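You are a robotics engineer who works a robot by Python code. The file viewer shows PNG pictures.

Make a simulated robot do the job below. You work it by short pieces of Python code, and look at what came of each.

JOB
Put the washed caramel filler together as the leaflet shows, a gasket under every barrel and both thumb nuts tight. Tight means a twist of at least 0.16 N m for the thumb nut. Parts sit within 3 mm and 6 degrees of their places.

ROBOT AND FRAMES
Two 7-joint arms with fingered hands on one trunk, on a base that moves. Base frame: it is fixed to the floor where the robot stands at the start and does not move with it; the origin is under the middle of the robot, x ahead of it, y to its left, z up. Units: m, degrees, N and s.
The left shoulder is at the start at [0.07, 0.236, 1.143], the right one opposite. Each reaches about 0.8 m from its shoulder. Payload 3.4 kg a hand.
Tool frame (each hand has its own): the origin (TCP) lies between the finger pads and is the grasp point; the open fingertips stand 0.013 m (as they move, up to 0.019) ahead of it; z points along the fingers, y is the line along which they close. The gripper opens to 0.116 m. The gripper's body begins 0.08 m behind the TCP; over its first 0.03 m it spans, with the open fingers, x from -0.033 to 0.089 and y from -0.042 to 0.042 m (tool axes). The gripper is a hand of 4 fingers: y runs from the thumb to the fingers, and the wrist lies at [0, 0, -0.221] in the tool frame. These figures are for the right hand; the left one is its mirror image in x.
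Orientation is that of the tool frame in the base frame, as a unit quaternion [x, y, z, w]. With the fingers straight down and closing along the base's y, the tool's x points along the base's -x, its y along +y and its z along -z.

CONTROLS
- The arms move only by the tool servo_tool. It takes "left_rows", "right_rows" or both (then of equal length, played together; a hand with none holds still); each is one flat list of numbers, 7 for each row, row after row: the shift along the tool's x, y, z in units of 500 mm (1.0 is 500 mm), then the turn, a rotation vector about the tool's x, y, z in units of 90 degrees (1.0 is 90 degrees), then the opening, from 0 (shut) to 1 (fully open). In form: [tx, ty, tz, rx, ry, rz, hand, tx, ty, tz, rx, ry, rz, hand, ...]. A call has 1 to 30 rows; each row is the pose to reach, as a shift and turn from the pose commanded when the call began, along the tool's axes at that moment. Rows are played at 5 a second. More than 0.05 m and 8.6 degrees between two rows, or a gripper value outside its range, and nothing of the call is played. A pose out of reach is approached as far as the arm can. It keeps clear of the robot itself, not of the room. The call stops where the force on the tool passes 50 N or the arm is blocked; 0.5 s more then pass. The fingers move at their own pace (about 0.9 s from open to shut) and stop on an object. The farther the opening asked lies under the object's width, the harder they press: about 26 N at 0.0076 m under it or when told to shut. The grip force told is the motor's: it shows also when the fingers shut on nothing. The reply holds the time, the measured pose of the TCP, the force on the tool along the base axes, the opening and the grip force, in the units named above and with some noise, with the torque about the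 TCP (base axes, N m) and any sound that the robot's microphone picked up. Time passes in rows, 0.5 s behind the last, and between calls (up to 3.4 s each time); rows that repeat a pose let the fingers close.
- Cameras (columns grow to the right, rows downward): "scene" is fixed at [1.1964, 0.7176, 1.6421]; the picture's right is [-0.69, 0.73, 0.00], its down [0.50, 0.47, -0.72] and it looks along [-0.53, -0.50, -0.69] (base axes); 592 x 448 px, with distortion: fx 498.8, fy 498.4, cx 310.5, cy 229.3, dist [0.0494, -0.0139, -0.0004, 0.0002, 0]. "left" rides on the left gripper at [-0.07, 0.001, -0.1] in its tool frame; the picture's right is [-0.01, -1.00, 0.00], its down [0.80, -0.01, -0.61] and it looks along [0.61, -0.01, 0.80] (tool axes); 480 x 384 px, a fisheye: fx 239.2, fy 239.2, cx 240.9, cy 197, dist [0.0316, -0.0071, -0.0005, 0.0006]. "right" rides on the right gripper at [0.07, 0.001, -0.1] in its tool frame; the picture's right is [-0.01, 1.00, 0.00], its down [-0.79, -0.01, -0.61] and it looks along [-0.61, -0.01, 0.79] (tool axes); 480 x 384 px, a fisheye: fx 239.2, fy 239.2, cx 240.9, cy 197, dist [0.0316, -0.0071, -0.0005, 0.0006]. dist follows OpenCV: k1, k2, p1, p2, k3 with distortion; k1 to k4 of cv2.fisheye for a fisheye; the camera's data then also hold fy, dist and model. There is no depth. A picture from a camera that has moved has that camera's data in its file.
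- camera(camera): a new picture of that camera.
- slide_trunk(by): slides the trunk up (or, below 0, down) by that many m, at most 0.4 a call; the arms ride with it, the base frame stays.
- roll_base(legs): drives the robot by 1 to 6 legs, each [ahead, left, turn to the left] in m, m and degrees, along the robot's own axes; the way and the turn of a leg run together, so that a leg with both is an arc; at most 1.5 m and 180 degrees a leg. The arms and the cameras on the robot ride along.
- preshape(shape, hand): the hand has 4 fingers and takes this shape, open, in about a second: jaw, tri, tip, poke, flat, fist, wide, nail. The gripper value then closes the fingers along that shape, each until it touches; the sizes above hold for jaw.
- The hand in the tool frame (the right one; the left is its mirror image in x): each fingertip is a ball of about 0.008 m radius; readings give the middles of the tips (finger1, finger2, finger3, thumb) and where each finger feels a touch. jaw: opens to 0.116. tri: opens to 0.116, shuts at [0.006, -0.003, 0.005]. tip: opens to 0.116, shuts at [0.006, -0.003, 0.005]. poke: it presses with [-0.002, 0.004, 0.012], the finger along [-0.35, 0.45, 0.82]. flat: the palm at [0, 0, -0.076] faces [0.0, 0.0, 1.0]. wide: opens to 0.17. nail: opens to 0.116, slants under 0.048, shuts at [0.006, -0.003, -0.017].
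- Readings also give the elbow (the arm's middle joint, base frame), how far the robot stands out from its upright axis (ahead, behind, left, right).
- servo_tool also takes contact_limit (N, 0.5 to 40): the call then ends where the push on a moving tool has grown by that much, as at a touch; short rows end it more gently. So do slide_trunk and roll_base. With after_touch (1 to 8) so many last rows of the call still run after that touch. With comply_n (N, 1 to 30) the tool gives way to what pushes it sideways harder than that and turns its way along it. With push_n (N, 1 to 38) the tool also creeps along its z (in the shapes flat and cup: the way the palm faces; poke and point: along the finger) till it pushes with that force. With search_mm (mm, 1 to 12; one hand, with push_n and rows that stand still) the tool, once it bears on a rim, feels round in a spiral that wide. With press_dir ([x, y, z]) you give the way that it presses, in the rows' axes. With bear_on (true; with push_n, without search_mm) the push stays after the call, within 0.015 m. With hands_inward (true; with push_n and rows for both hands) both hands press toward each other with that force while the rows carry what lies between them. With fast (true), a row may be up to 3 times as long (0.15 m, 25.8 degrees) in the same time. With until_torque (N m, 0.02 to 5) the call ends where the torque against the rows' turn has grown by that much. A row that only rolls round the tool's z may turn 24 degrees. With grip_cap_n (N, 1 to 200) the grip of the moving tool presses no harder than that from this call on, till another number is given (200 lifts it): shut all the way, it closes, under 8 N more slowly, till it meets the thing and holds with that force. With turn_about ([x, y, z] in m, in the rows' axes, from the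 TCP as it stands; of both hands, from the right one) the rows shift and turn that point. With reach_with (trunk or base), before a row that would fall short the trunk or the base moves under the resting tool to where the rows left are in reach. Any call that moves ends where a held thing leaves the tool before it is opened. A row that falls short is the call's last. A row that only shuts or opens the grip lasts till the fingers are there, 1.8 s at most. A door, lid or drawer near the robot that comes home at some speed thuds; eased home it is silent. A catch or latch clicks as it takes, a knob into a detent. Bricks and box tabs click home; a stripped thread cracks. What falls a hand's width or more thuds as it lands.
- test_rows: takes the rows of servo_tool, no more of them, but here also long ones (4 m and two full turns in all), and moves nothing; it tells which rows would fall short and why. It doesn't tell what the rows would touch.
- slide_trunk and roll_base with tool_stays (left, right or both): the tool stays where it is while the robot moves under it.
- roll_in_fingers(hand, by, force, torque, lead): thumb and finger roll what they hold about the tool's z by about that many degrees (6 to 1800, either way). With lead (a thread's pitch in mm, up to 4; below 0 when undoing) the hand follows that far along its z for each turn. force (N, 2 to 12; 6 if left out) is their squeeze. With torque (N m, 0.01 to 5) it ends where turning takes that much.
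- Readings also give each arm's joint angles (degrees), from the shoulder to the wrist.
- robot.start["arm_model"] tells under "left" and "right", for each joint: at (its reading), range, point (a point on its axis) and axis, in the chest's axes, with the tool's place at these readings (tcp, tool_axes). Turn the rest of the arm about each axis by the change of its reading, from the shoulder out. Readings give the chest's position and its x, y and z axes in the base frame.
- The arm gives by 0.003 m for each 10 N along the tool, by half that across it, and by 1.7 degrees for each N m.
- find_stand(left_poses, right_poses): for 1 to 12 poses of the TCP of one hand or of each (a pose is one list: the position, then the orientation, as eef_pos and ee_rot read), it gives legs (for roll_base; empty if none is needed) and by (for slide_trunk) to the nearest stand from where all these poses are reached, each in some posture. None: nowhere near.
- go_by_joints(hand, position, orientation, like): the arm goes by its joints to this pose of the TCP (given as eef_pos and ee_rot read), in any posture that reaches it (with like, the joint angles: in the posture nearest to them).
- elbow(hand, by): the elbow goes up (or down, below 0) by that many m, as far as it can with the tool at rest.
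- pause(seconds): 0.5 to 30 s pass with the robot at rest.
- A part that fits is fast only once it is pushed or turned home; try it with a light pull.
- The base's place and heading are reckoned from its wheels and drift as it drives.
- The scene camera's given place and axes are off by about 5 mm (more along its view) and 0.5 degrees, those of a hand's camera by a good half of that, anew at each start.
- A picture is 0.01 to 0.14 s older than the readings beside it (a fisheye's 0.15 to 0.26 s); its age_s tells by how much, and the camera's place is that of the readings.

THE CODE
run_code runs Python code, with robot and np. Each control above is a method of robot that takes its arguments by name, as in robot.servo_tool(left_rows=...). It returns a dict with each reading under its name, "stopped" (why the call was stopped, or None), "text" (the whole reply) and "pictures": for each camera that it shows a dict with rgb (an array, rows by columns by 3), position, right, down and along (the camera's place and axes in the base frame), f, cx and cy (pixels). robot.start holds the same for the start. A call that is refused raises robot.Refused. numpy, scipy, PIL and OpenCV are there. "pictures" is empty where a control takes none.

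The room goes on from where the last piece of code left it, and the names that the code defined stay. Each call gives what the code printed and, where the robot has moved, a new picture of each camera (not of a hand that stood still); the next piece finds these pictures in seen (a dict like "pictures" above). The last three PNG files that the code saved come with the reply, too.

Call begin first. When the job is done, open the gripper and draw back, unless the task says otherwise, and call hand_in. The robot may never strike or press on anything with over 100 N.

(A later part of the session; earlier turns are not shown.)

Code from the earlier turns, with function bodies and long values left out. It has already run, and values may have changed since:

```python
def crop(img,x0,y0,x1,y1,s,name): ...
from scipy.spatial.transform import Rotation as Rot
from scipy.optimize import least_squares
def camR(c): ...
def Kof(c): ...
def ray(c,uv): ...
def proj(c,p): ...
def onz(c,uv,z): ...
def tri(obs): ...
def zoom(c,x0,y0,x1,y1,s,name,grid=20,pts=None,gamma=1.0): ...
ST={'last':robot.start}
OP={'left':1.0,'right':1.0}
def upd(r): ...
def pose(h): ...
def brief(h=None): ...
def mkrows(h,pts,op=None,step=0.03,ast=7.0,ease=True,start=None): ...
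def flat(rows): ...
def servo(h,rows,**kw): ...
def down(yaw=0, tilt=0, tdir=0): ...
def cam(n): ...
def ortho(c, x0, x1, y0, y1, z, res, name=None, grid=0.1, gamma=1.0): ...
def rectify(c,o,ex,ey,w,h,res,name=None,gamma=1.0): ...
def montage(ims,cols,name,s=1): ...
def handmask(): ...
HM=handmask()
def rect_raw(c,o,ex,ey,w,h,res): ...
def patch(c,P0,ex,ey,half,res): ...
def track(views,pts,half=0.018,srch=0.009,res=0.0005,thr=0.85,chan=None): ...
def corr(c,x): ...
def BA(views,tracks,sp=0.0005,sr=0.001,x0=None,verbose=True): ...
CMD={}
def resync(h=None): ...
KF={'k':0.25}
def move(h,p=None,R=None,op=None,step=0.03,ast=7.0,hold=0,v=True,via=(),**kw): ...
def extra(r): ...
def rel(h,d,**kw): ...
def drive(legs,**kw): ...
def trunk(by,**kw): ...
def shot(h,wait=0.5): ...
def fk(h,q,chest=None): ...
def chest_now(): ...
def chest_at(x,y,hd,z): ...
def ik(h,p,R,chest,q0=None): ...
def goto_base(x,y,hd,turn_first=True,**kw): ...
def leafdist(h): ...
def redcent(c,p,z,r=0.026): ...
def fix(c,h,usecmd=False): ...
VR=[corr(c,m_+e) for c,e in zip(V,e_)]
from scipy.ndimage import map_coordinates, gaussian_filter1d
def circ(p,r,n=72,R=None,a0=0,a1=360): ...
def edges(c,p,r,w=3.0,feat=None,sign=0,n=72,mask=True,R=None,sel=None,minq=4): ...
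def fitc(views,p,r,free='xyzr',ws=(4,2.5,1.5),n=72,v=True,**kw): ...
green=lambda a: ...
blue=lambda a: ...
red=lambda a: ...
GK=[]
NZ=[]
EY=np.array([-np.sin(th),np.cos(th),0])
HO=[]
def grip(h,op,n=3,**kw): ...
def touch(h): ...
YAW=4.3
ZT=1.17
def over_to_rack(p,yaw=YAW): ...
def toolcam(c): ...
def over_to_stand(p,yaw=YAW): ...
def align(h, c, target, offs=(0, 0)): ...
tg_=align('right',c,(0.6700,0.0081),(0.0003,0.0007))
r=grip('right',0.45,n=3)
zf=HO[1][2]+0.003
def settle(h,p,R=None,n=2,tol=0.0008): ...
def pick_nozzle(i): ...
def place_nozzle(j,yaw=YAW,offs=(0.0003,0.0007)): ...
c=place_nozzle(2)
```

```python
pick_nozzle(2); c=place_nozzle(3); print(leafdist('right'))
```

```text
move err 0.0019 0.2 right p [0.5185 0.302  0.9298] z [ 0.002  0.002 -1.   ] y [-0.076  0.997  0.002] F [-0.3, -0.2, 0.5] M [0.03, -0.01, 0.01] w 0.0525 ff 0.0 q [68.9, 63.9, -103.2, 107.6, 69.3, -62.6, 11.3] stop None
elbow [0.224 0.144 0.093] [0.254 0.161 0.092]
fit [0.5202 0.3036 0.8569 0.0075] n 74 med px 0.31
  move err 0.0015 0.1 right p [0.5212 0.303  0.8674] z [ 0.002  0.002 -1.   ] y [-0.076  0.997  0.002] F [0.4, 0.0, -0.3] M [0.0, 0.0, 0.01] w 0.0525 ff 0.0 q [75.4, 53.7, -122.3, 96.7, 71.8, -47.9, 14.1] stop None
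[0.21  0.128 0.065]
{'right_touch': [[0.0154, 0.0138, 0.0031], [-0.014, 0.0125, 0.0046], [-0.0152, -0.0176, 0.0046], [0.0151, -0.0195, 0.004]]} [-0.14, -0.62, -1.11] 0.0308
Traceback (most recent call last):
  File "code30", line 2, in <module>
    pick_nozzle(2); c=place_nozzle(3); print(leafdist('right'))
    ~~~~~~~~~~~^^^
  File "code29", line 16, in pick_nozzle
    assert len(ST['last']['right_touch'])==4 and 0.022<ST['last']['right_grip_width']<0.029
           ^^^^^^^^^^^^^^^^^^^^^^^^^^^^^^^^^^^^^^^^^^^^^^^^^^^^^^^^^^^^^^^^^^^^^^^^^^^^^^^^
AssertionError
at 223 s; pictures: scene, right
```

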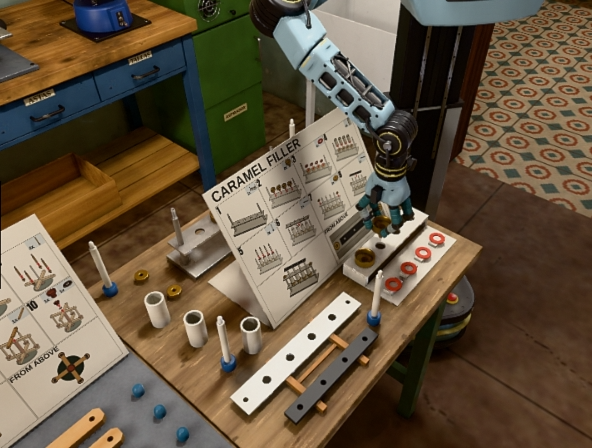

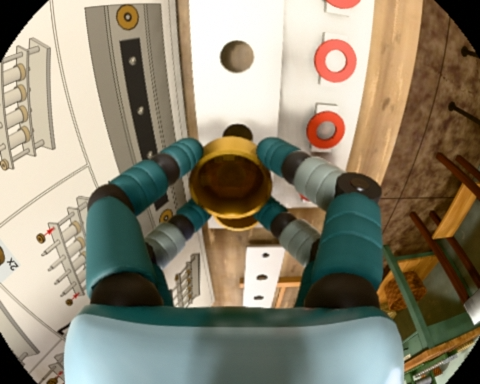

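```python
c=fix(shot('right'),'right'); t=toolcam(c); print(touch('right'),ST['last']['right_grip_width'],ST['last']['right_finger_force'],ST['last']['right_fingertips'])
yel=lambda a:(a[...,0]-a[...,2])/(a[...,0]+a[...,2]+15)*200
def inhand_nozzle(c,name='a.png'):
    t=toolcam(c); T=np.array(ST['last']['right_touch']); y0=T[:,1].mean()
    x=np.array([0,y0,0.001,0,0.])
    specs=[(0,0.0218,lambda cs:cs<0.2,yel,-1),(-0.0145,0.0218,lambda cs:cs>0.75,yel,-1),(-0.0115,0.0075,None,red,1)]
    for w in (4,3,2):
        R=Rot.from_rotvec([x[3],x[4],0]); E=[edges(t,x[:3]+R.apply([0,0,dz]),r,w,feat=f_,sign=sg,mask=False,R=R,sel=se) for dz,r,se,f_,sg in specs]
        def f(y):
            R=Rot.from_rotvec([y[3],y[4],0])
            return np.concatenate([((proj(t,circ(y[:3]+R.apply([0,0,dz]),r,72,R)[i]).reshape(-1,2)-uv)*nr).sum(1) for (dz,r,*_),(i,uv,nr) in zip(specs,E) if len(i)]+[y[3:]*10,[(y[2]-0.001)*1500]])
        s=least_squares(f,x,loss='cauchy',f_scale=0.5,x_scale=[.001]*3+[.03]*2); x=s.x
    R=Rot.from_rotvec([x[3],x[4],0]); sp=x[:3]+R.apply([0,0,-0.02])
    print('in hand rim',x[:3],'tilt',np.degrees(x[3:]),'spout',sp,'touch y',y0,[len(e[0]) for e in E],np.median(abs(s.fun)))
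    if name: zoom(t,170,110,310,250,6,name,pts=np.vstack([proj(t,circ(x[:3]+R.apply([0,0,dz]),r,24,R)) for dz,r,*_ in specs]),gamma=0.7)
    return sp[:2]
offs=inhand_nozzle(c)
```

```text
{'right_touch': [[0.015, 0.0137, 0.0026], [-0.0142, 0.012, 0.0044], [-0.0151, -0.0179, 0.0041], [0.015, -0.021, 0.0041]]} 0.0308 10.1 [[0.0198, 0.0179, 0.0024], [-0.0189, 0.0157, 0.0041], [-0.019, -0.0213, 0.0037], [0.0185, -0.0247, 0.0046]]
in hand rim [-0.0029 -0.0036  0.002 ] tilt [ 6.8676 -7.5765] spout [-0.0003 -0.0012 -0.0177] touch y -0.0033 [35, 13, 26] 0.5900765502663887
at 224 s; pictures: scene, a.png
```

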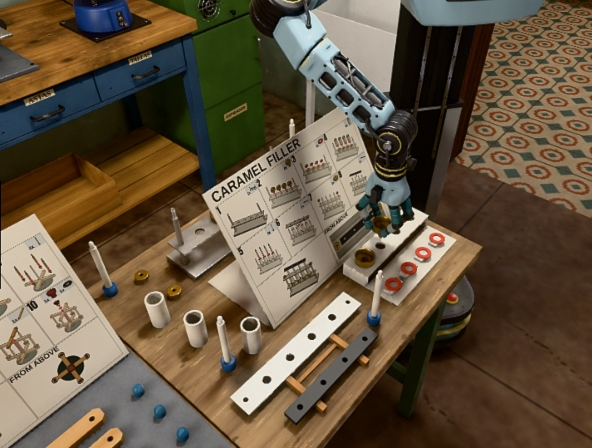

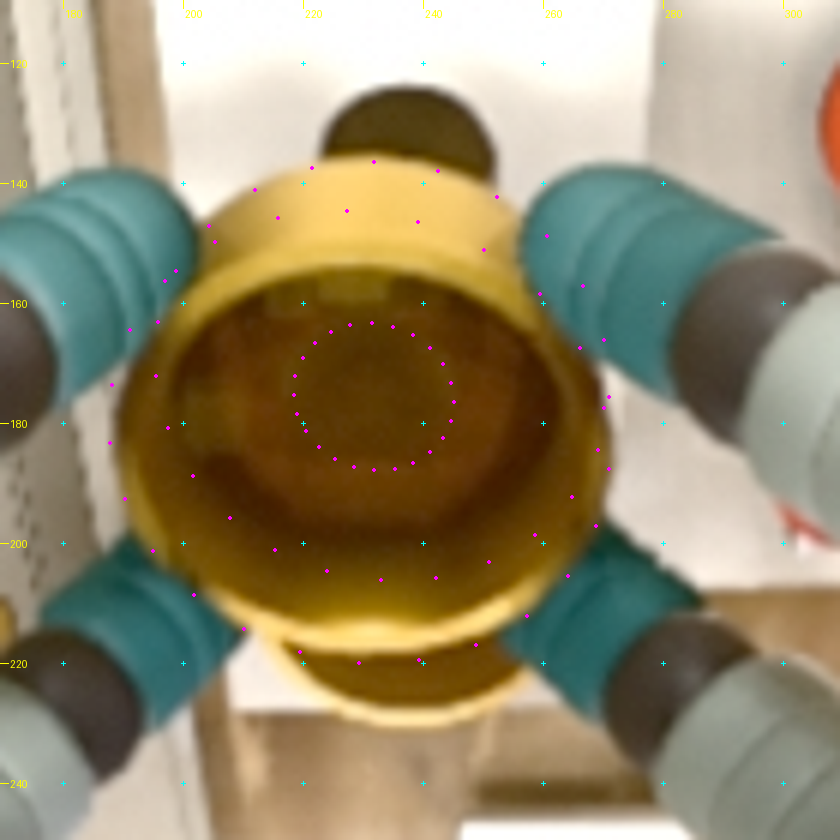

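```python
def multifit(t,x0,specs,free=(0,1),ws=(4,3,2,1.5),R=None,mask=False):
    x=np.array(x0,float); free=list(free); R=R or Rot.identity()
    for w in ws:
        E=[edges(t,x+R.apply([0,0,dz]),r,w,feat=f_,sign=sg,mask=mask,sel=se,R=R) for dz,r,se,f_,sg in specs]
        def f(y):
            xx=x.copy(); xx[free]=y
            return np.concatenate([((proj(t,circ(xx+R.apply([0,0,dz]),r,72,R)[i]).reshape(-1,2)-uv)*nr).sum(1) for (dz,r,*_),(i,uv,nr) in zip(specs,E) if len(i)]+[(y-x[free])*20])
        s=least_squares(f,x[free],loss='cauchy',f_scale=max(0.4,w/5),x_scale=.001); x[free]=s.x
    return x,[len(e[0]) for e in E],round(float(np.median(abs(s.fun))),2)
def inhand_nozzle(c,name='a.png'):
    t=toolcam(c); y0=np.array(ST['last']['right_touch'])[:,1].mean()
    specs=[(0,0.0215,lambda cs:(abs(cs)<0.35)|(cs<-0.85),None,0),(-0.0145,0.0215,lambda cs:cs>0.8,None,0),(-0.0115,0.0075,None,red,1)]
    x,n,e=multifit(t,[0,y0,0.0005],specs,ws=(3,2,1.5))
    print('in hand',x,'touch y %.4f'%y0,n,e)
    if name: zoom(t,170,110,310,250,6,name,pts=np.vstack([proj(t,circ(x+[0,0,dz],r,24)) for dz,r,*_ in specs]),gamma=0.7)
    return x[:2]
offs=inhand_nozzle(c)
```

```text
in hand [-0.0003 -0.0024  0.0005] touch y -0.0033 [19, 1, 16] 0.29
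at 224 s; pictures: a.png
```

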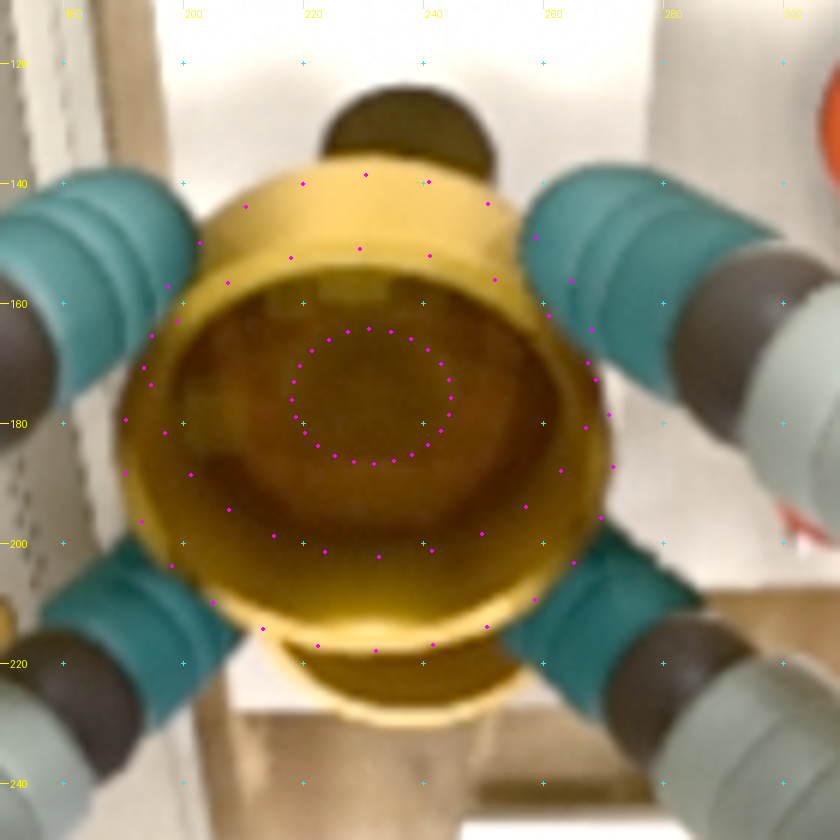

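```python
def place_nozzle(j,yaw=YAW):
    over_to_stand([HO[j][0],HO[j][1],1.03],yaw); print(leafdist('right'))
    move('right',[HO[j][0],HO[j][1],0.977],step=0.02,v=False)
    c=fix(shot('right'),'right'); x=fitc([c],HO[j][:3],0.0104,free='xy',feat=green,sign=1,mask=False)
    assert np.linalg.norm(x[:2]-HO[j][:2])<0.0035 and len(ST['last']['right_touch'])==4
    offs=inhand_nozzle(c)
    t=align('right',c,0.7*x+0.3*HO[j],offs); KF['k']=0.15
    move('right',[t[0],t[1],0.94],step=0.015,v=False)
    r=move('right',[t[0],t[1],0.8985],step=0.004,contact_limit=3,hold=2); KF['k']=0.3; print(leafdist('right'))
    assert pose('right')[0][2]<0.906
    r=servo('right',[[0,0,0,0,0,0,0.0]]*5,push_n=4); resync('right'); brief('right'); extra(r)
    r=grip('right',0.45,n=3); resync('right')
    rel('right',[0,0,0.06],step=0.015,v=False)
    c=fix(shot('right'),'right')
    print(fitc([c],[*HO[j][:2],HO[j][2]+0.003],0.0075,free='xy',feat=red,sign=1,mask=False,v=False),HO[j])
    return c
c=place_nozzle(3)
```

```text
move err 0.0026 0.3 right p [0.7914 0.0182 1.0313] z [-0.     0.002 -1.   ] y [-0.08   0.997  0.002] F [1.0, 0.5, -0.7] M [0.0, 0.01, 0.02] w 0.0305 ff 9.8 q [96.2, 96.0, -115.6, 70.1, 96.2, -71.4, -65.3] stop None
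[0.285 0.199 0.116]
fit [0.79   0.0164 0.8883 0.0104] n 60 med px 0.25
in hand [-0.0016 -0.0024  0.0005] touch y -0.0028 [25, 14, 41] 0.39
  !! stopped in row 13 (right hand): the force on the tool changed by as much as was asked; the commanded pose now lies on the row's line, as far along as the tool got []
  move err 0.0053 0.2 right p [0.7909 0.0206 0.9036] z [ 0.002  0.002 -1.   ] y [-0.08   0.997  0.002] F [-1.4, -0.6, 1.3] M [0.03, -0.03, -0.01] w 0.0305 ff 9.6 q [71.3, 76.7, -125.3, 50.4, 127.6, -48.1, -78.2] stop stopped in row 13 (right hand): the force on the tool changed by as much as was asked; the commanded pose now lies on the row's line, as far along as the tool got
[0.262 0.121 0.116]
right p [0.7911 0.0206 0.9034] z [ 0.002  0.002 -1.   ] y [-0.08   0.997  0.002] F [0.1, -0.2, 2.3] M [0.04, -0.05, 0.01] w 0.0306 ff 9.5 q [71.0, 76.5, -125.2, 50.0, 128.0, -48.2, -78.5] stop None
[0.79   0.0169 0.8913 0.0075] [0.7897 0.0167 0.8883 0.0103]
at 246 s; pictures: scene, right, a.png
```

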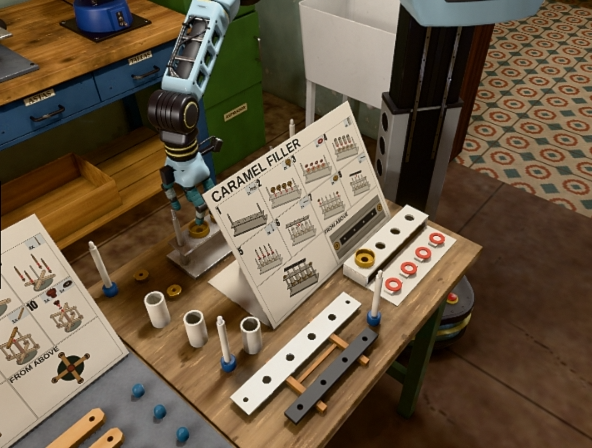

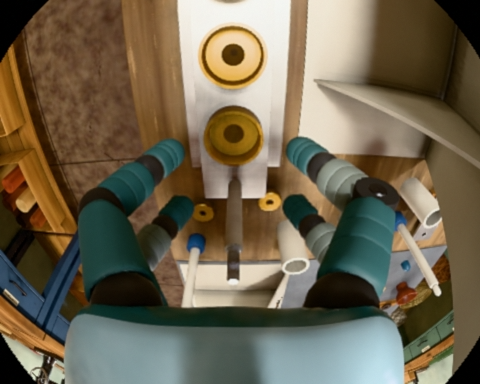

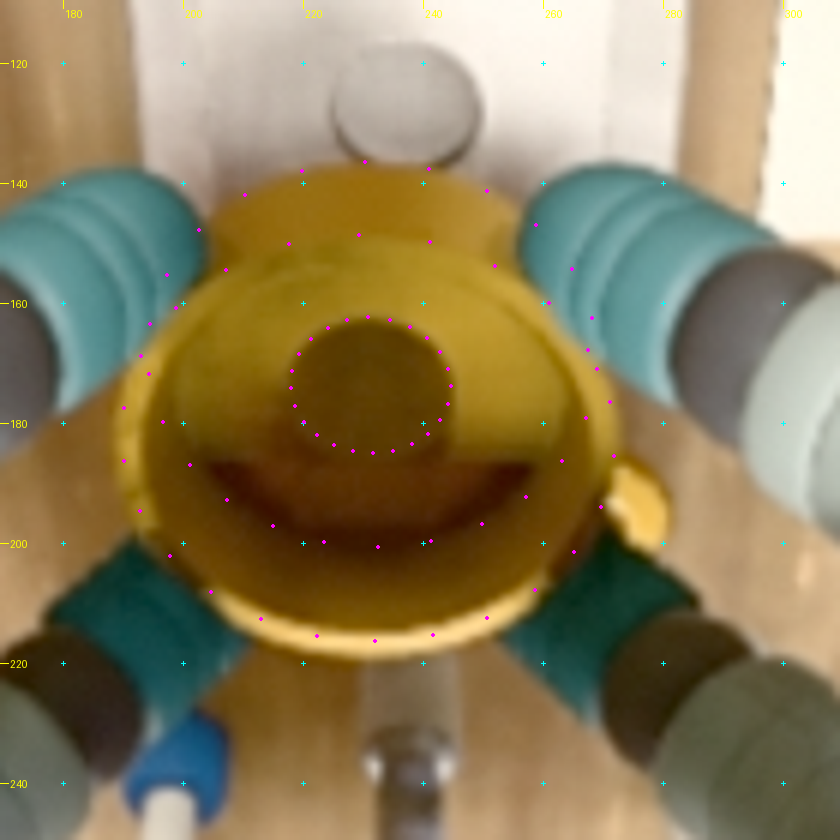

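```python
CY={'y':YAW}
def over_to_stand(p,yaw=YAW):
    p0=CMD['right'][0]; y0=CY['y']; f=lambda t: down(y0+(yaw-y0)*t)
    move('right',p,f(1),via=[([max(p0[0],0.48),p0[1]+0.01,ZT-0.03],None),([0.58,0.15,ZT],f(0.5)),([max(p[0],0.63),p[1],ZT],f(1))],step=0.03); CY['y']=yaw
def over_to_rack(p,yaw=YAW):
    p0=CMD['right'][0]; y0=CY['y']; f=lambda t: down(y0+(yaw-y0)*t)
    move('right',p,f(1),via=[([p0[0],p0[1],1.04],None),([max(p0[0],0.63),p0[1],ZT],None),([0.58,0.14,ZT],f(0.5)),([max(p[0],0.48),p[1]+0.01,ZT-0.03],f(1))],step=0.035); CY['y']=yaw
try:
    pick_nozzle(3)
except AssertionError as e:
    print('check',e)
inhand_nozzle(fix(shot('right'),'right'))
```

```text
move err 0.0030 0.4 right p [0.5824 0.3061 0.9286] z [ 0.002  0.002 -1.   ] y [-0.068  0.998  0.002] F [-0.1, 0.3, -0.4] M [0.0, -0.03, 0.03] w 0.0522 ff 0.1 q [69.3, 63.8, -100.5, 96.3, 76.2, -62.3, -1.2] stop None
elbow [0.222 0.143 0.091] [0.251 0.16  0.092]
fit [0.5803 0.3074 0.8569 0.0075] n 74 med px 0.24
  move err 0.0016 0.3 right p [0.5807 0.3089 0.8685] z [ 0.004  0.004 -1.   ] y [-0.068  0.998  0.004] F [-0.3, -0.2, 0.4] M [0.01, 0.04, 0.0] w 0.0522 ff 0.0 q [77.9, 54.2, -122.2, 87.3, 82.6, -47.7, 0.1] stop None
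[0.207 0.127 0.066]
{'right_touch': [[0.0149, 0.0156, 0.0047], [-0.0154, 0.0155, 0.0037], [-0.0155, -0.0159, 0.0049], [0.0143, -0.0153, 0.0037]]} [-0.58, -0.13, -0.82] 0.025
in hand [-0.0007  0.0001  0.0005] touch y 0.0004 [12, 14, 21] 0.27
at 264 s; pictures: scene, right, a.png
```

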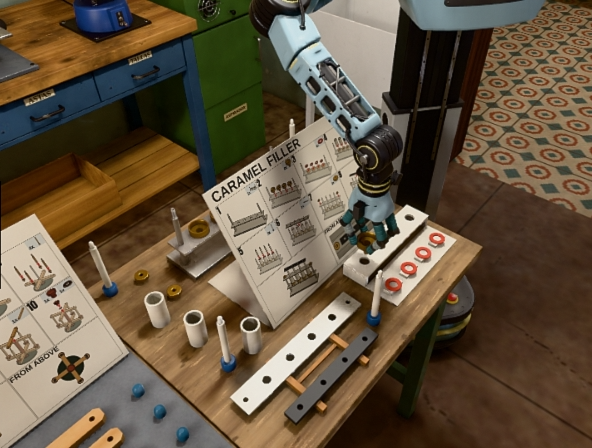

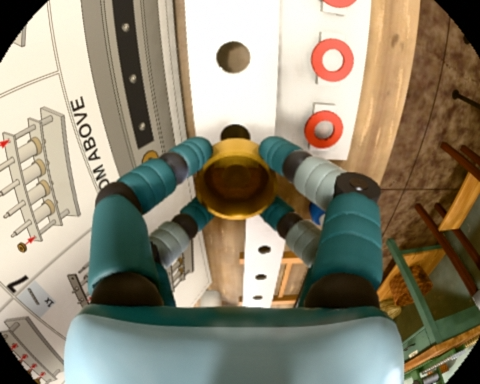

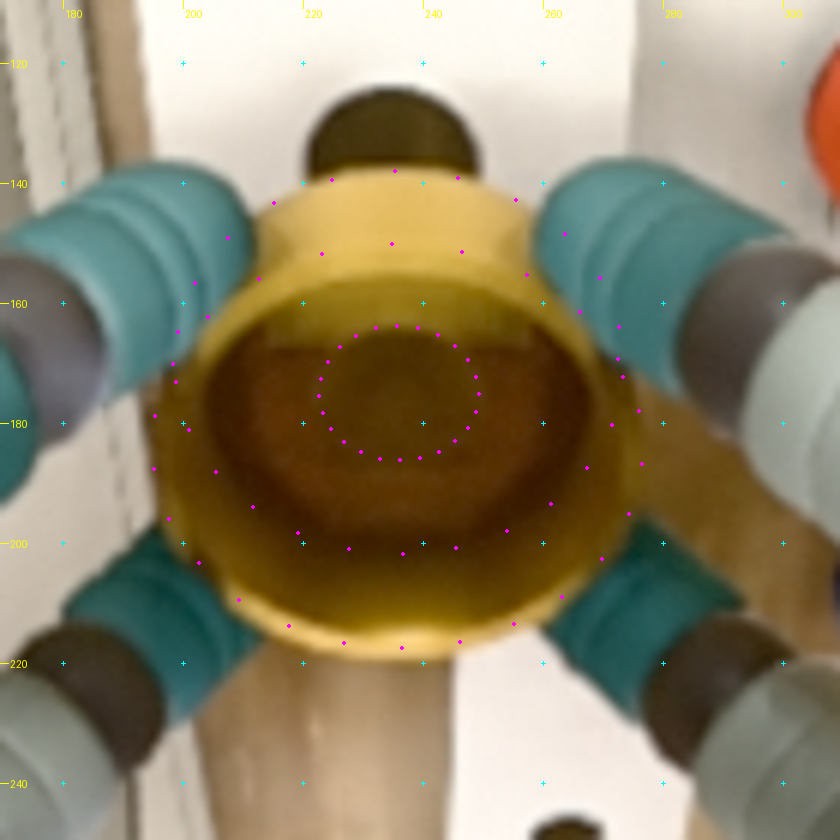

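```python
c=place_nozzle(0,YAW-180)
```

```text
move err 0.0017 0.5 right p [0.612  0.0038 1.0304] z [-0.002 -0.008 -1.   ] y [ 0.076 -0.997  0.008] F [0.3, 0.1, -0.9] M [0.01, 0.01, 0.03] w 0.0244 ff 9.7 q [92.5, 129.4, -110.7, 120.9, 78.4, -75.1, 134.9] stop None
[0.293 0.199 0.117]
fit [0.6102 0.0035 0.8886 0.0104] n 34 med px 0.23
in hand [-0.0003  0.0004  0.0005] touch y -0.0005 [23, 12, 61] 0.51
  !! stopped in row 13 (right hand): the force on the tool changed by as much as was asked; the commanded pose now lies on the row's line, as far along as the tool got []
  move err 0.0068 0.2 right p [0.61   0.0044 0.9053] z [-0.002 -0.008 -1.   ] y [ 0.076 -0.997  0.008] F [-0.9, -0.6, 0.0] M [0.02, 0.0, 0.03] w 0.0244 ff 10.1 q [87.1, 111.8, -132.4, 106.6, 75.1, -47.1, 141.9] stop stopped in row 13 (right hand): the force on the tool changed by as much as was asked; the commanded pose now lies on the row's line, as far along as the tool got
[0.289 0.121 0.116]
right p [0.6096 0.0048 0.905 ] z [-0.002 -0.008 -1.   ] y [ 0.076 -0.997  0.008] F [-0.5, 0.1, 1.7] M [0.06, -0.01, -0.04] w 0.0245 ff 10.0 q [87.0, 111.7, -132.5, 106.5, 75.2, -46.9, 141.9] stop None
[0.6098 0.0022 0.8916 0.0075] [0.6105 0.0031 0.8886 0.0104]
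at 288 s; pictures: scene, right, a.png
```

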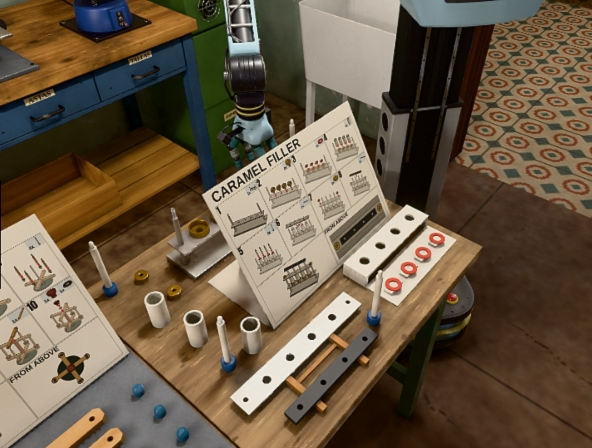

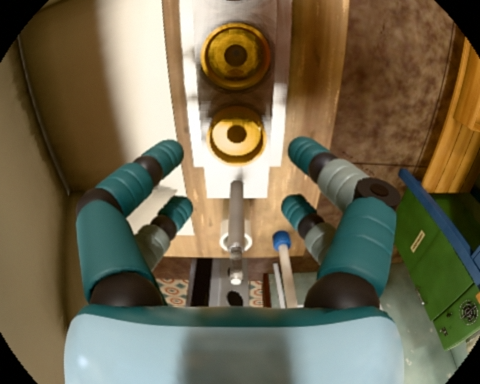

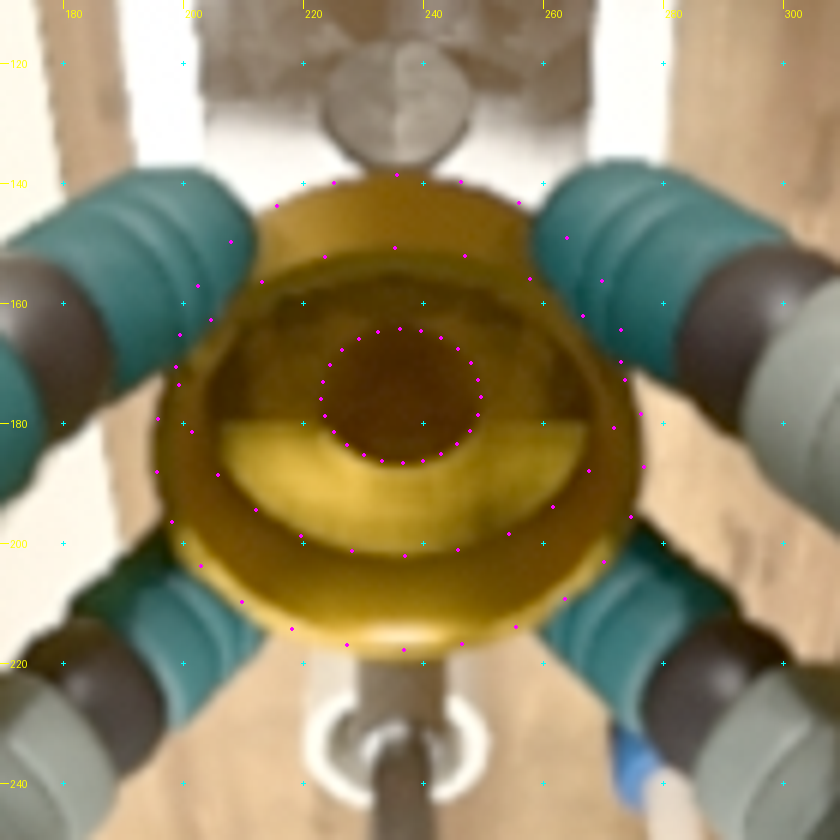

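```python
over_to_rack([0.47,0.37,1.02])
def shape(h,s):
    r=upd(robot.preshape(shape=s,hand=h)); OP[h]=1.0; return r
FING=[]
for sh in ['tri','tip','nail']:
    shape('right',sh)
    for op in [0.45,0.3,0.15]:
        r=grip('right',op,n=4); print(sh,op,r['right_grip_width'],r['right_fingertips']); FING.append(cam('right'))
montage([c['rgb'] for c in FING],3,'a.png',1)
```

```text
move err 0.0013 0.1 right p [0.4688 0.3703 1.0203] z [ 0.  0. -1.] y [-0.074  0.997  0.   ] F [0.6, 0.0, 0.2] M [-0.05, -0.01, 0.01] w 0.0529 ff 0.0 q [71.1, 54.4, -88.3, 111.3, 74.6, -81.3, 19.5] stop None
tri 0.45 0.0521 [[0.019, 0.0343, 0.0054], [-0.0179, 0.0343, 0.0046], [-0.0192, -0.0335, 0.0031], [0.0172, -0.0331, 0.0049]]
tri 0.3 0.0341 [[0.0187, 0.0248, 0.0039], [-0.0184, 0.026, 0.0052], [-0.0188, -0.0259, 0.0052], [0.018, -0.0267, 0.0051]]
tri 0.15 0.0182 [[0.0188, 0.0164, 0.0047], [-0.0188, 0.0157, 0.0048], [-0.0192, -0.0155, 0.0047], [0.018, -0.0169, 0.0036]]
tip 0.45 0.0517 [[0.019, 0.0336, 0.005], [-0.0188, 0.0337, 0.0044], [-0.0188, -0.034, 0.0051], [0.0178, -0.0339, 0.005]]
tip 0.3 0.0346 [[0.0192, 0.0245, 0.0042], [-0.0191, 0.0246, 0.0049], [-0.0189, -0.0247, 0.005], [0.0179, -0.0263, 0.0049]]
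tip 0.15 0.0177 [[0.0185, 0.0161, 0.0044], [-0.0191, 0.0168, 0.0055], [-0.0192, -0.0165, 0.0044], [0.0189, -0.0167, 0.0051]]
nail 0.45 0.0522 [[0.0186, 0.0324, -0.0105], [-0.0186, 0.0317, -0.0118], [-0.0189, -0.0326, -0.0103], [0.0187, -0.0319, -0.0105]]
nail 0.3 0.0347 [[0.0196, 0.0251, -0.0171], [-0.0193, 0.0253, -0.0165], [-0.0189, -0.0249, -0.0172], [0.0181, -0.025, -0.0169]]
nail 0.15 0.0172 [[0.0189, 0.0169, -0.018], [-0.0191, 0.0167, -0.0172], [-0.0197, -0.0171, -0.0181], [0.0173, -0.0167, -0.0187]]
at 317 s; pictures: scene, right, a.png
```

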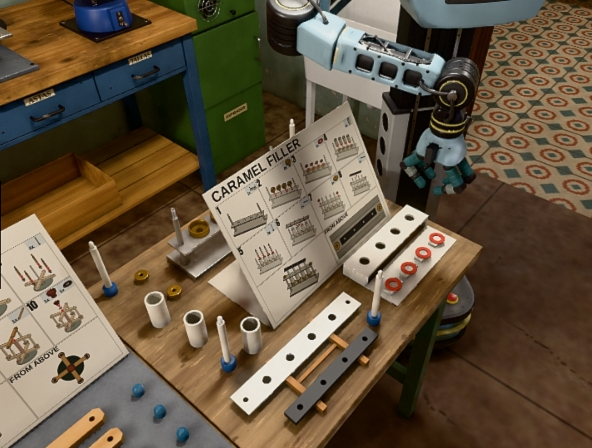

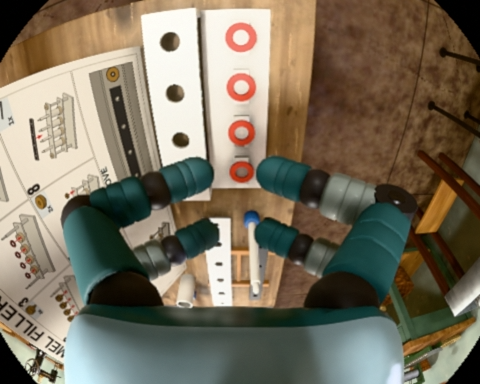

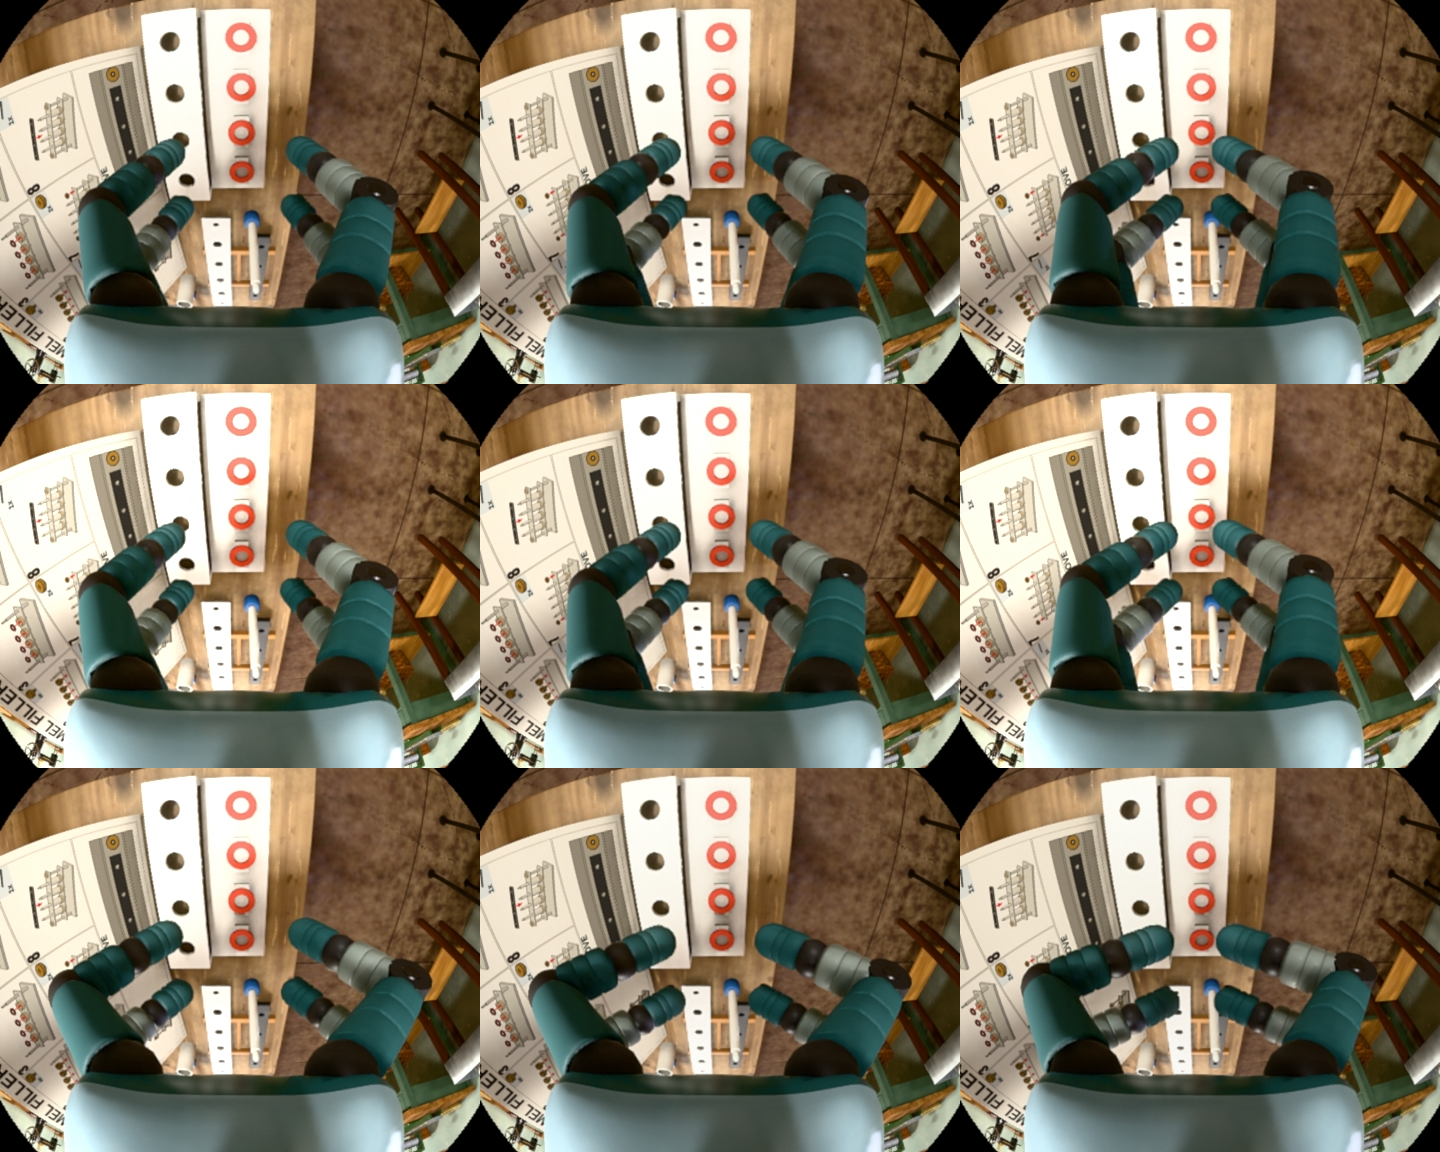

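```python
shape('right','jaw'); grip('right',0.3,n=4)
def ledges(c,a,b,side,w=3.0,feat=None,sign=0,n=30,mask=True,minq=4):
    P0=np.array(a)+np.linspace(0,1,n)[:,None]*(np.array(b)-np.array(a)); u0=proj(c,P0); d=(np.array(b)-np.array(a))*1e-3
    t=proj(c,P0+d)-u0; nr=np.stack([t[:,1],-t[:,0]],1); nr/=np.linalg.norm(nr,axis=1,keepdims=True)
    nr*=np.sign(((proj(c,P0+np.array(side)*1e-3)-u0)*nr).sum(1))[:,None]
    s=np.arange(-w-1,w+1.01,0.25); U=u0[:,None,:]+nr[:,None,:]*s[None,:,None]; img=np.asarray(c['rgb']).astype(float)
    pr=np.stack([map_coordinates(img[...,k],[U[...,1],U[...,0]],order=3,mode='nearest') for k in range(3)],-1)
    if feat is None: g=np.linalg.norm(gaussian_filter1d(pr,2,axis=1,order=1),axis=-1)*4
    else:
        g=gaussian_filter1d(feat(pr),2,axis=1,order=1)*4; g=g*sign if sign else abs(g)
    k=4+np.argmax(g[:,4:-4],1); i=np.arange(n); ok=(k>4)&(k<len(s)-5)&(g[i,k]>minq)
    den=g[i,k-1]-2*g[i,k]+g[i,k+1]; dk=np.clip(0.5*(g[i,k-1]-g[i,k+1])/np.where(abs(den)<1e-9,-1e-9,den),-1,1)
    uv=u0+nr*(s[k]+dk*0.25)[:,None]; ok&=(uv[:,0]>3)&(uv[:,0]<img.shape[1]-4)&(uv[:,1]>3)&(uv[:,1]<img.shape[0]-4)
    if mask is not False and c['model']=='fisheye':
        M=HM if mask is True else mask; ok&=M[np.clip(uv[:,1],0,383).astype(int),np.clip(uv[:,0],0,479).astype(int)]>0
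    return np.linspace(0,1,n)[ok],uv[ok],nr[ok]
def fitline(views,a,b,side,ws=(6,4,2),**kw):
    a=np.array(a,float);b=np.array(b,float);side=np.array(side,float);Z=np.array([0,0,1.])
    for w in ws:
        E=[ledges(c,a,b,side,w,**kw) for c in views]
        def f(y):
            A=a+side*y[0]+Z*y[2];B=b+side*y[1]+Z*y[2]
            return np.concatenate([((proj(c,A+t[:,None]*(B-A))-uv)*nr).sum(1) for c,(t,uv,nr) in zip(views,E) if len(t)>1])
        s=least_squares(f,np.zeros(3),loss='cauchy',f_scale=w/4,x_scale=.001); y=s.x; a=a+side*y[0]+Z*y[2];b=b+side*y[1]+Z*y[2]
    print('line',a,b,len(s.fun),np.median(abs(s.fun)).round(2)); return a,b
fitline(VR,[0.38,0.404,0.823],[0.59,0.419,0.823],EY,feat=blue,sign=-1)
fitline(VR,[0.38,0.445,0.82],[0.62,0.463,0.82],EY,feat=red,sign=-1,ws=(8,5,2))
pp=np.array([0.662,0.402,0.84])
ims=[zoom(VR[k],*(proj(VR[k],pp+[0,0,0.06]).astype(int)-55),*(proj(VR[k],pp+[0,0,0.06]).astype(int)+55),5,None,grid=10) for k in (0,6,8,10)]
montage(ims,2,'a.png')
```

```text
line [0.3801 0.4025 0.8229] [0.5901 0.4182 0.8229] 327 0.17
line [0.3791 0.4567 0.8181] [0.6191 0.4745 0.8181] 261 0.19
at 321 s; pictures: scene, right, a.png
```

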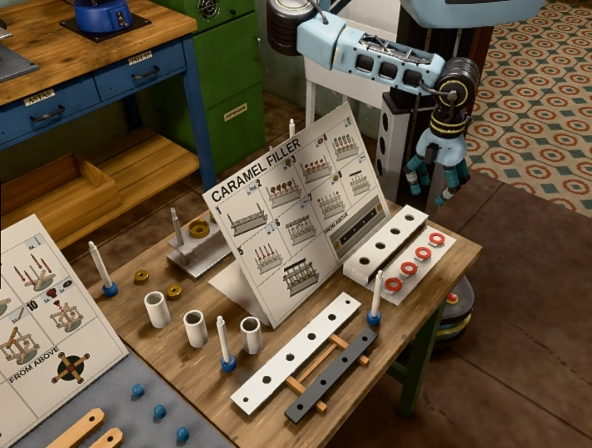

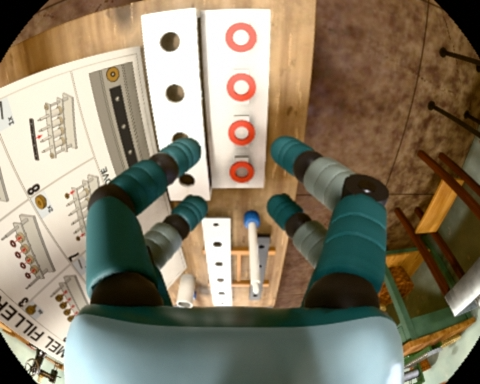

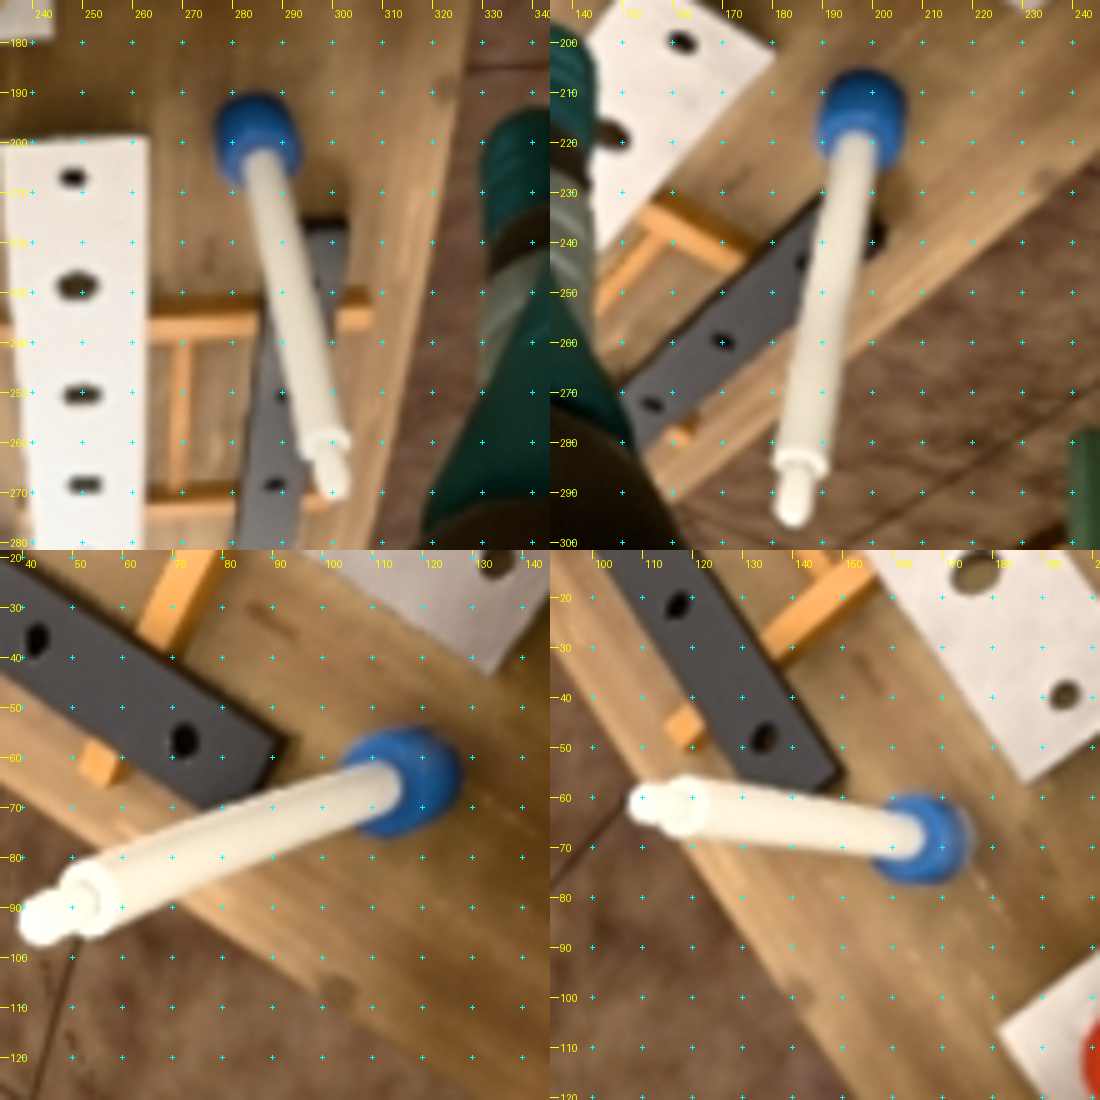

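```python
print('tip',tri([(VR[0],(300,268.5)),(VR[6],(183.7,293.7)),(VR[8],(43.7,93.2)),(VR[10],(109,61.3))]))
print('shoulder',tri([(VR[0],(298.3,261)),(VR[6],(185.5,284.5)),(VR[8],(53,88.5)),(VR[10],(115.7,62))]))
print('rod base',tri([(VR[0],(285.6,204)),(VR[6],(196.3,221)),(VR[8],(111,66.3)),(VR[10],(160.7,68))]))
GY=YAW-90
move('right',[GK[0][0],GK[0][1],0.90],down(GY),via=[([0.45,0.375,1.0],down(GY))]); CY['y']=GY; d=leafdist('right'); print(d)
if d[1]<0.17: upd(robot.elbow(hand='right',by=0.05)); print(leafdist('right'))
c=fix(shot('right'),'right'); x=fitc([c],GK[0][:3],0.0174,free='xy',feat=green,sign=1,sel=lambda cs:cs<0.5,mask=False); print(GK[0])
```

```text
tip (array([0.668 , 0.4066, 0.9657]), [[0.3, 0.1], [0.3, 0.1], [-1.2, 0.1], [1.4, -0.2]])
shoulder (array([0.6684, 0.4068, 0.9531]), [[0.4, -0.4], [0.0, 0.4], [-1.4, 0.4], [1.6, -0.4]])
rod base (array([0.6685, 0.4069, 0.8418]), [[0.5, 0.5], [0.8, 0.2], [-0.6, -0.4], [1.5, -0.2]])
  move err 0.0038 0.4 right p [0.397  0.3715 0.9025] z [ 0.003  0.003 -1.   ] y [0.997 0.081 0.003] F [0.5, -1.1, -0.3] M [0.04, -0.04, 0.01] w 0.0343 ff 0.0 q [54.9, 42.2, -91.5, 104.2, 57.4, -73.0, 118.7] stop None
[0.136 0.127 0.149]
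[0.185 0.171 0.148]
fit [0.3954 0.3706 0.8339 0.0174] n 50 med px 0.09
[0.3949 0.3696 0.8339 0.0174]
at 328 s; pictures: scene, right
```

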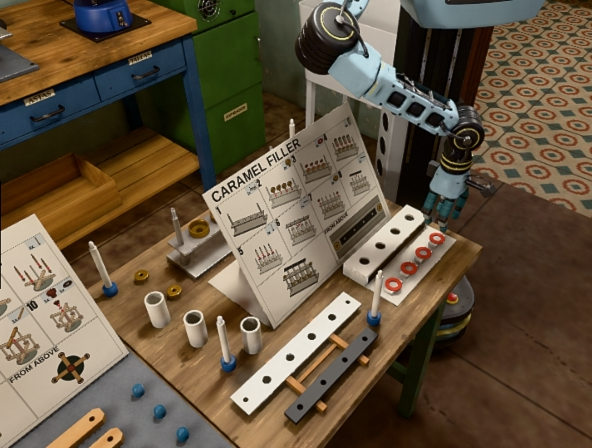

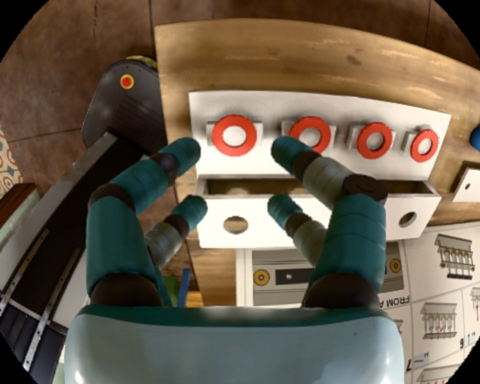

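```python
t=align('right',c,0.6*x+0.4*GK[0])
move('right',[t[0],t[1],0.86],step=0.02); print(leafdist('right'))
r=move('right',[t[0],t[1],0.8365],step=0.006,contact_limit=3); print(leafdist('right'))
c=fix(shot('right'),'right'); print(c['tp'])
tc=toolcam(c); x=fitc([tc],[0,0,-0.003],0.0174,free='xyz',feat=green,sign=1,sel=lambda cs:cs<0.5,mask=False)
x=fitc([tc],x[:3],0.009,free='xy',feat=green,sign=-1,sel=lambda cs:cs>-0.3,mask=False)
```

```text
move err 0.0014 0.2 right p [0.3948 0.3695 0.8589] z [ 0.001  0.001 -1.   ] y [0.997 0.081 0.001] F [0.6, -0.1, -0.3] M [0.02, 0.0, -0.02] w 0.0343 ff 0.0 q [67.4, 35.8, -113.5, 97.0, 63.1, -57.8, 124.4] stop None
[0.167 0.154 0.129]
  move err 0.0020 0.1 right p [0.3938 0.3706 0.8378] z [ 0.003  0.003 -1.   ] y [0.997 0.078 0.003] F [0.7, 0.0, 0.9] M [-0.01, -0.05, -0.01] w 0.0343 ff 0.1 q [64.7, 33.7, -113.5, 92.5, 62.4, -55.7, 123.5] stop None
[0.157 0.145 0.125]
[0.3945 0.3712 0.8378]
fit [ 0.0005  0.0003 -0.003   0.0174] n 51 med px 0.15
fit [ 0.001   0.0002 -0.003   0.009 ] n 39 med px 0.16
at 331 s; pictures: scene, right
```

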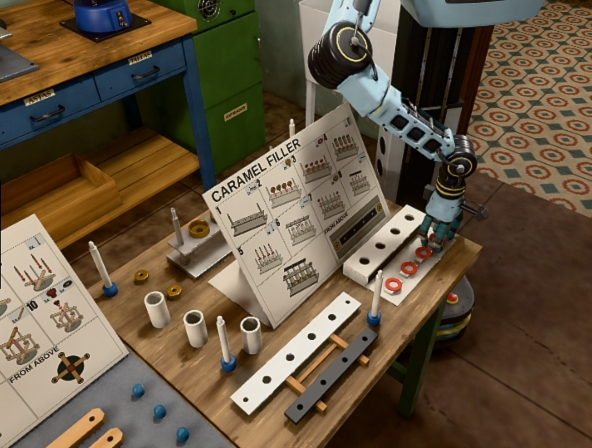

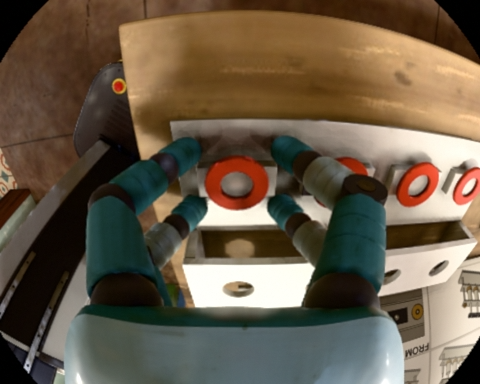

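```python
rel('right',[0,0,-0.001],v=False,hold=1)
r=grip('right',0.0,n=5,grip_cap_n=4); brief('right'); print(touch('right'),r['right_fingertips'])
c1=fix(shot('right'),'right'); print(touch('right'),ST['last']['right_grip_width'],ST['last']['right_finger_force'])
rel('right',[0,0,0.02],step=0.005)
c2=fix(shot('right'),'right'); print(touch('right'),ST['last']['right_grip_width'],ST['last']['right_finger_force'])
montage([zoom(k,170,110,310,250,5,None,grid=0) for k in (c1,c2)],2,'a.png')
```

```text
right p [0.3942 0.3703 0.8377] z [ 0.004  0.004 -1.   ] y [0.997 0.081 0.004] F [0.2, -0.1, 6.2] M [0.06, -0.08, 0.03] w 0.0091 ff 4.0 q [64.7, 33.7, -113.5, 92.4, 62.2, -55.7, 123.5] stop None
{'right_touch': [[0.0166, 0.0123, 0.0095], [-0.015, 0.0126, 0.0081], [-0.0139, -0.0097, 0.004], [0.0136, -0.0084, 0.0072]]} [[0.0189, 0.0128, 0.005], [-0.0184, 0.0149, 0.0053], [-0.019, -0.0132, 0.0037], [0.0181, -0.0108, 0.0049]]
{'right_touch': [[0.0167, 0.0121, 0.0088], [-0.0144, 0.0122, 0.0074], [-0.0156, -0.0108, 0.0073], [0.0134, -0.0069, 0.0042]]} 0.0097 3.8
  move err 0.0017 0.2 right p [0.3936 0.3695 0.8551] z [ 0.003  0.003 -1.   ] y [0.997 0.081 0.003] F [0.0, -0.1, -0.5] M [0.02, 0.01, 0.03] w 0.0096 ff 3.9 q [67.7, 35.4, -114.2, 96.8, 63.3, -57.2, 124.9] stop None
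{'right_touch': [[0.0141, 0.0096, 0.0057], [-0.0139, 0.011, 0.0047], [-0.0135, -0.0099, 0.0038], [0.0145, -0.0074, 0.0045]]} 0.0096 3.6
at 336 s; pictures: scene, right, a.png
```

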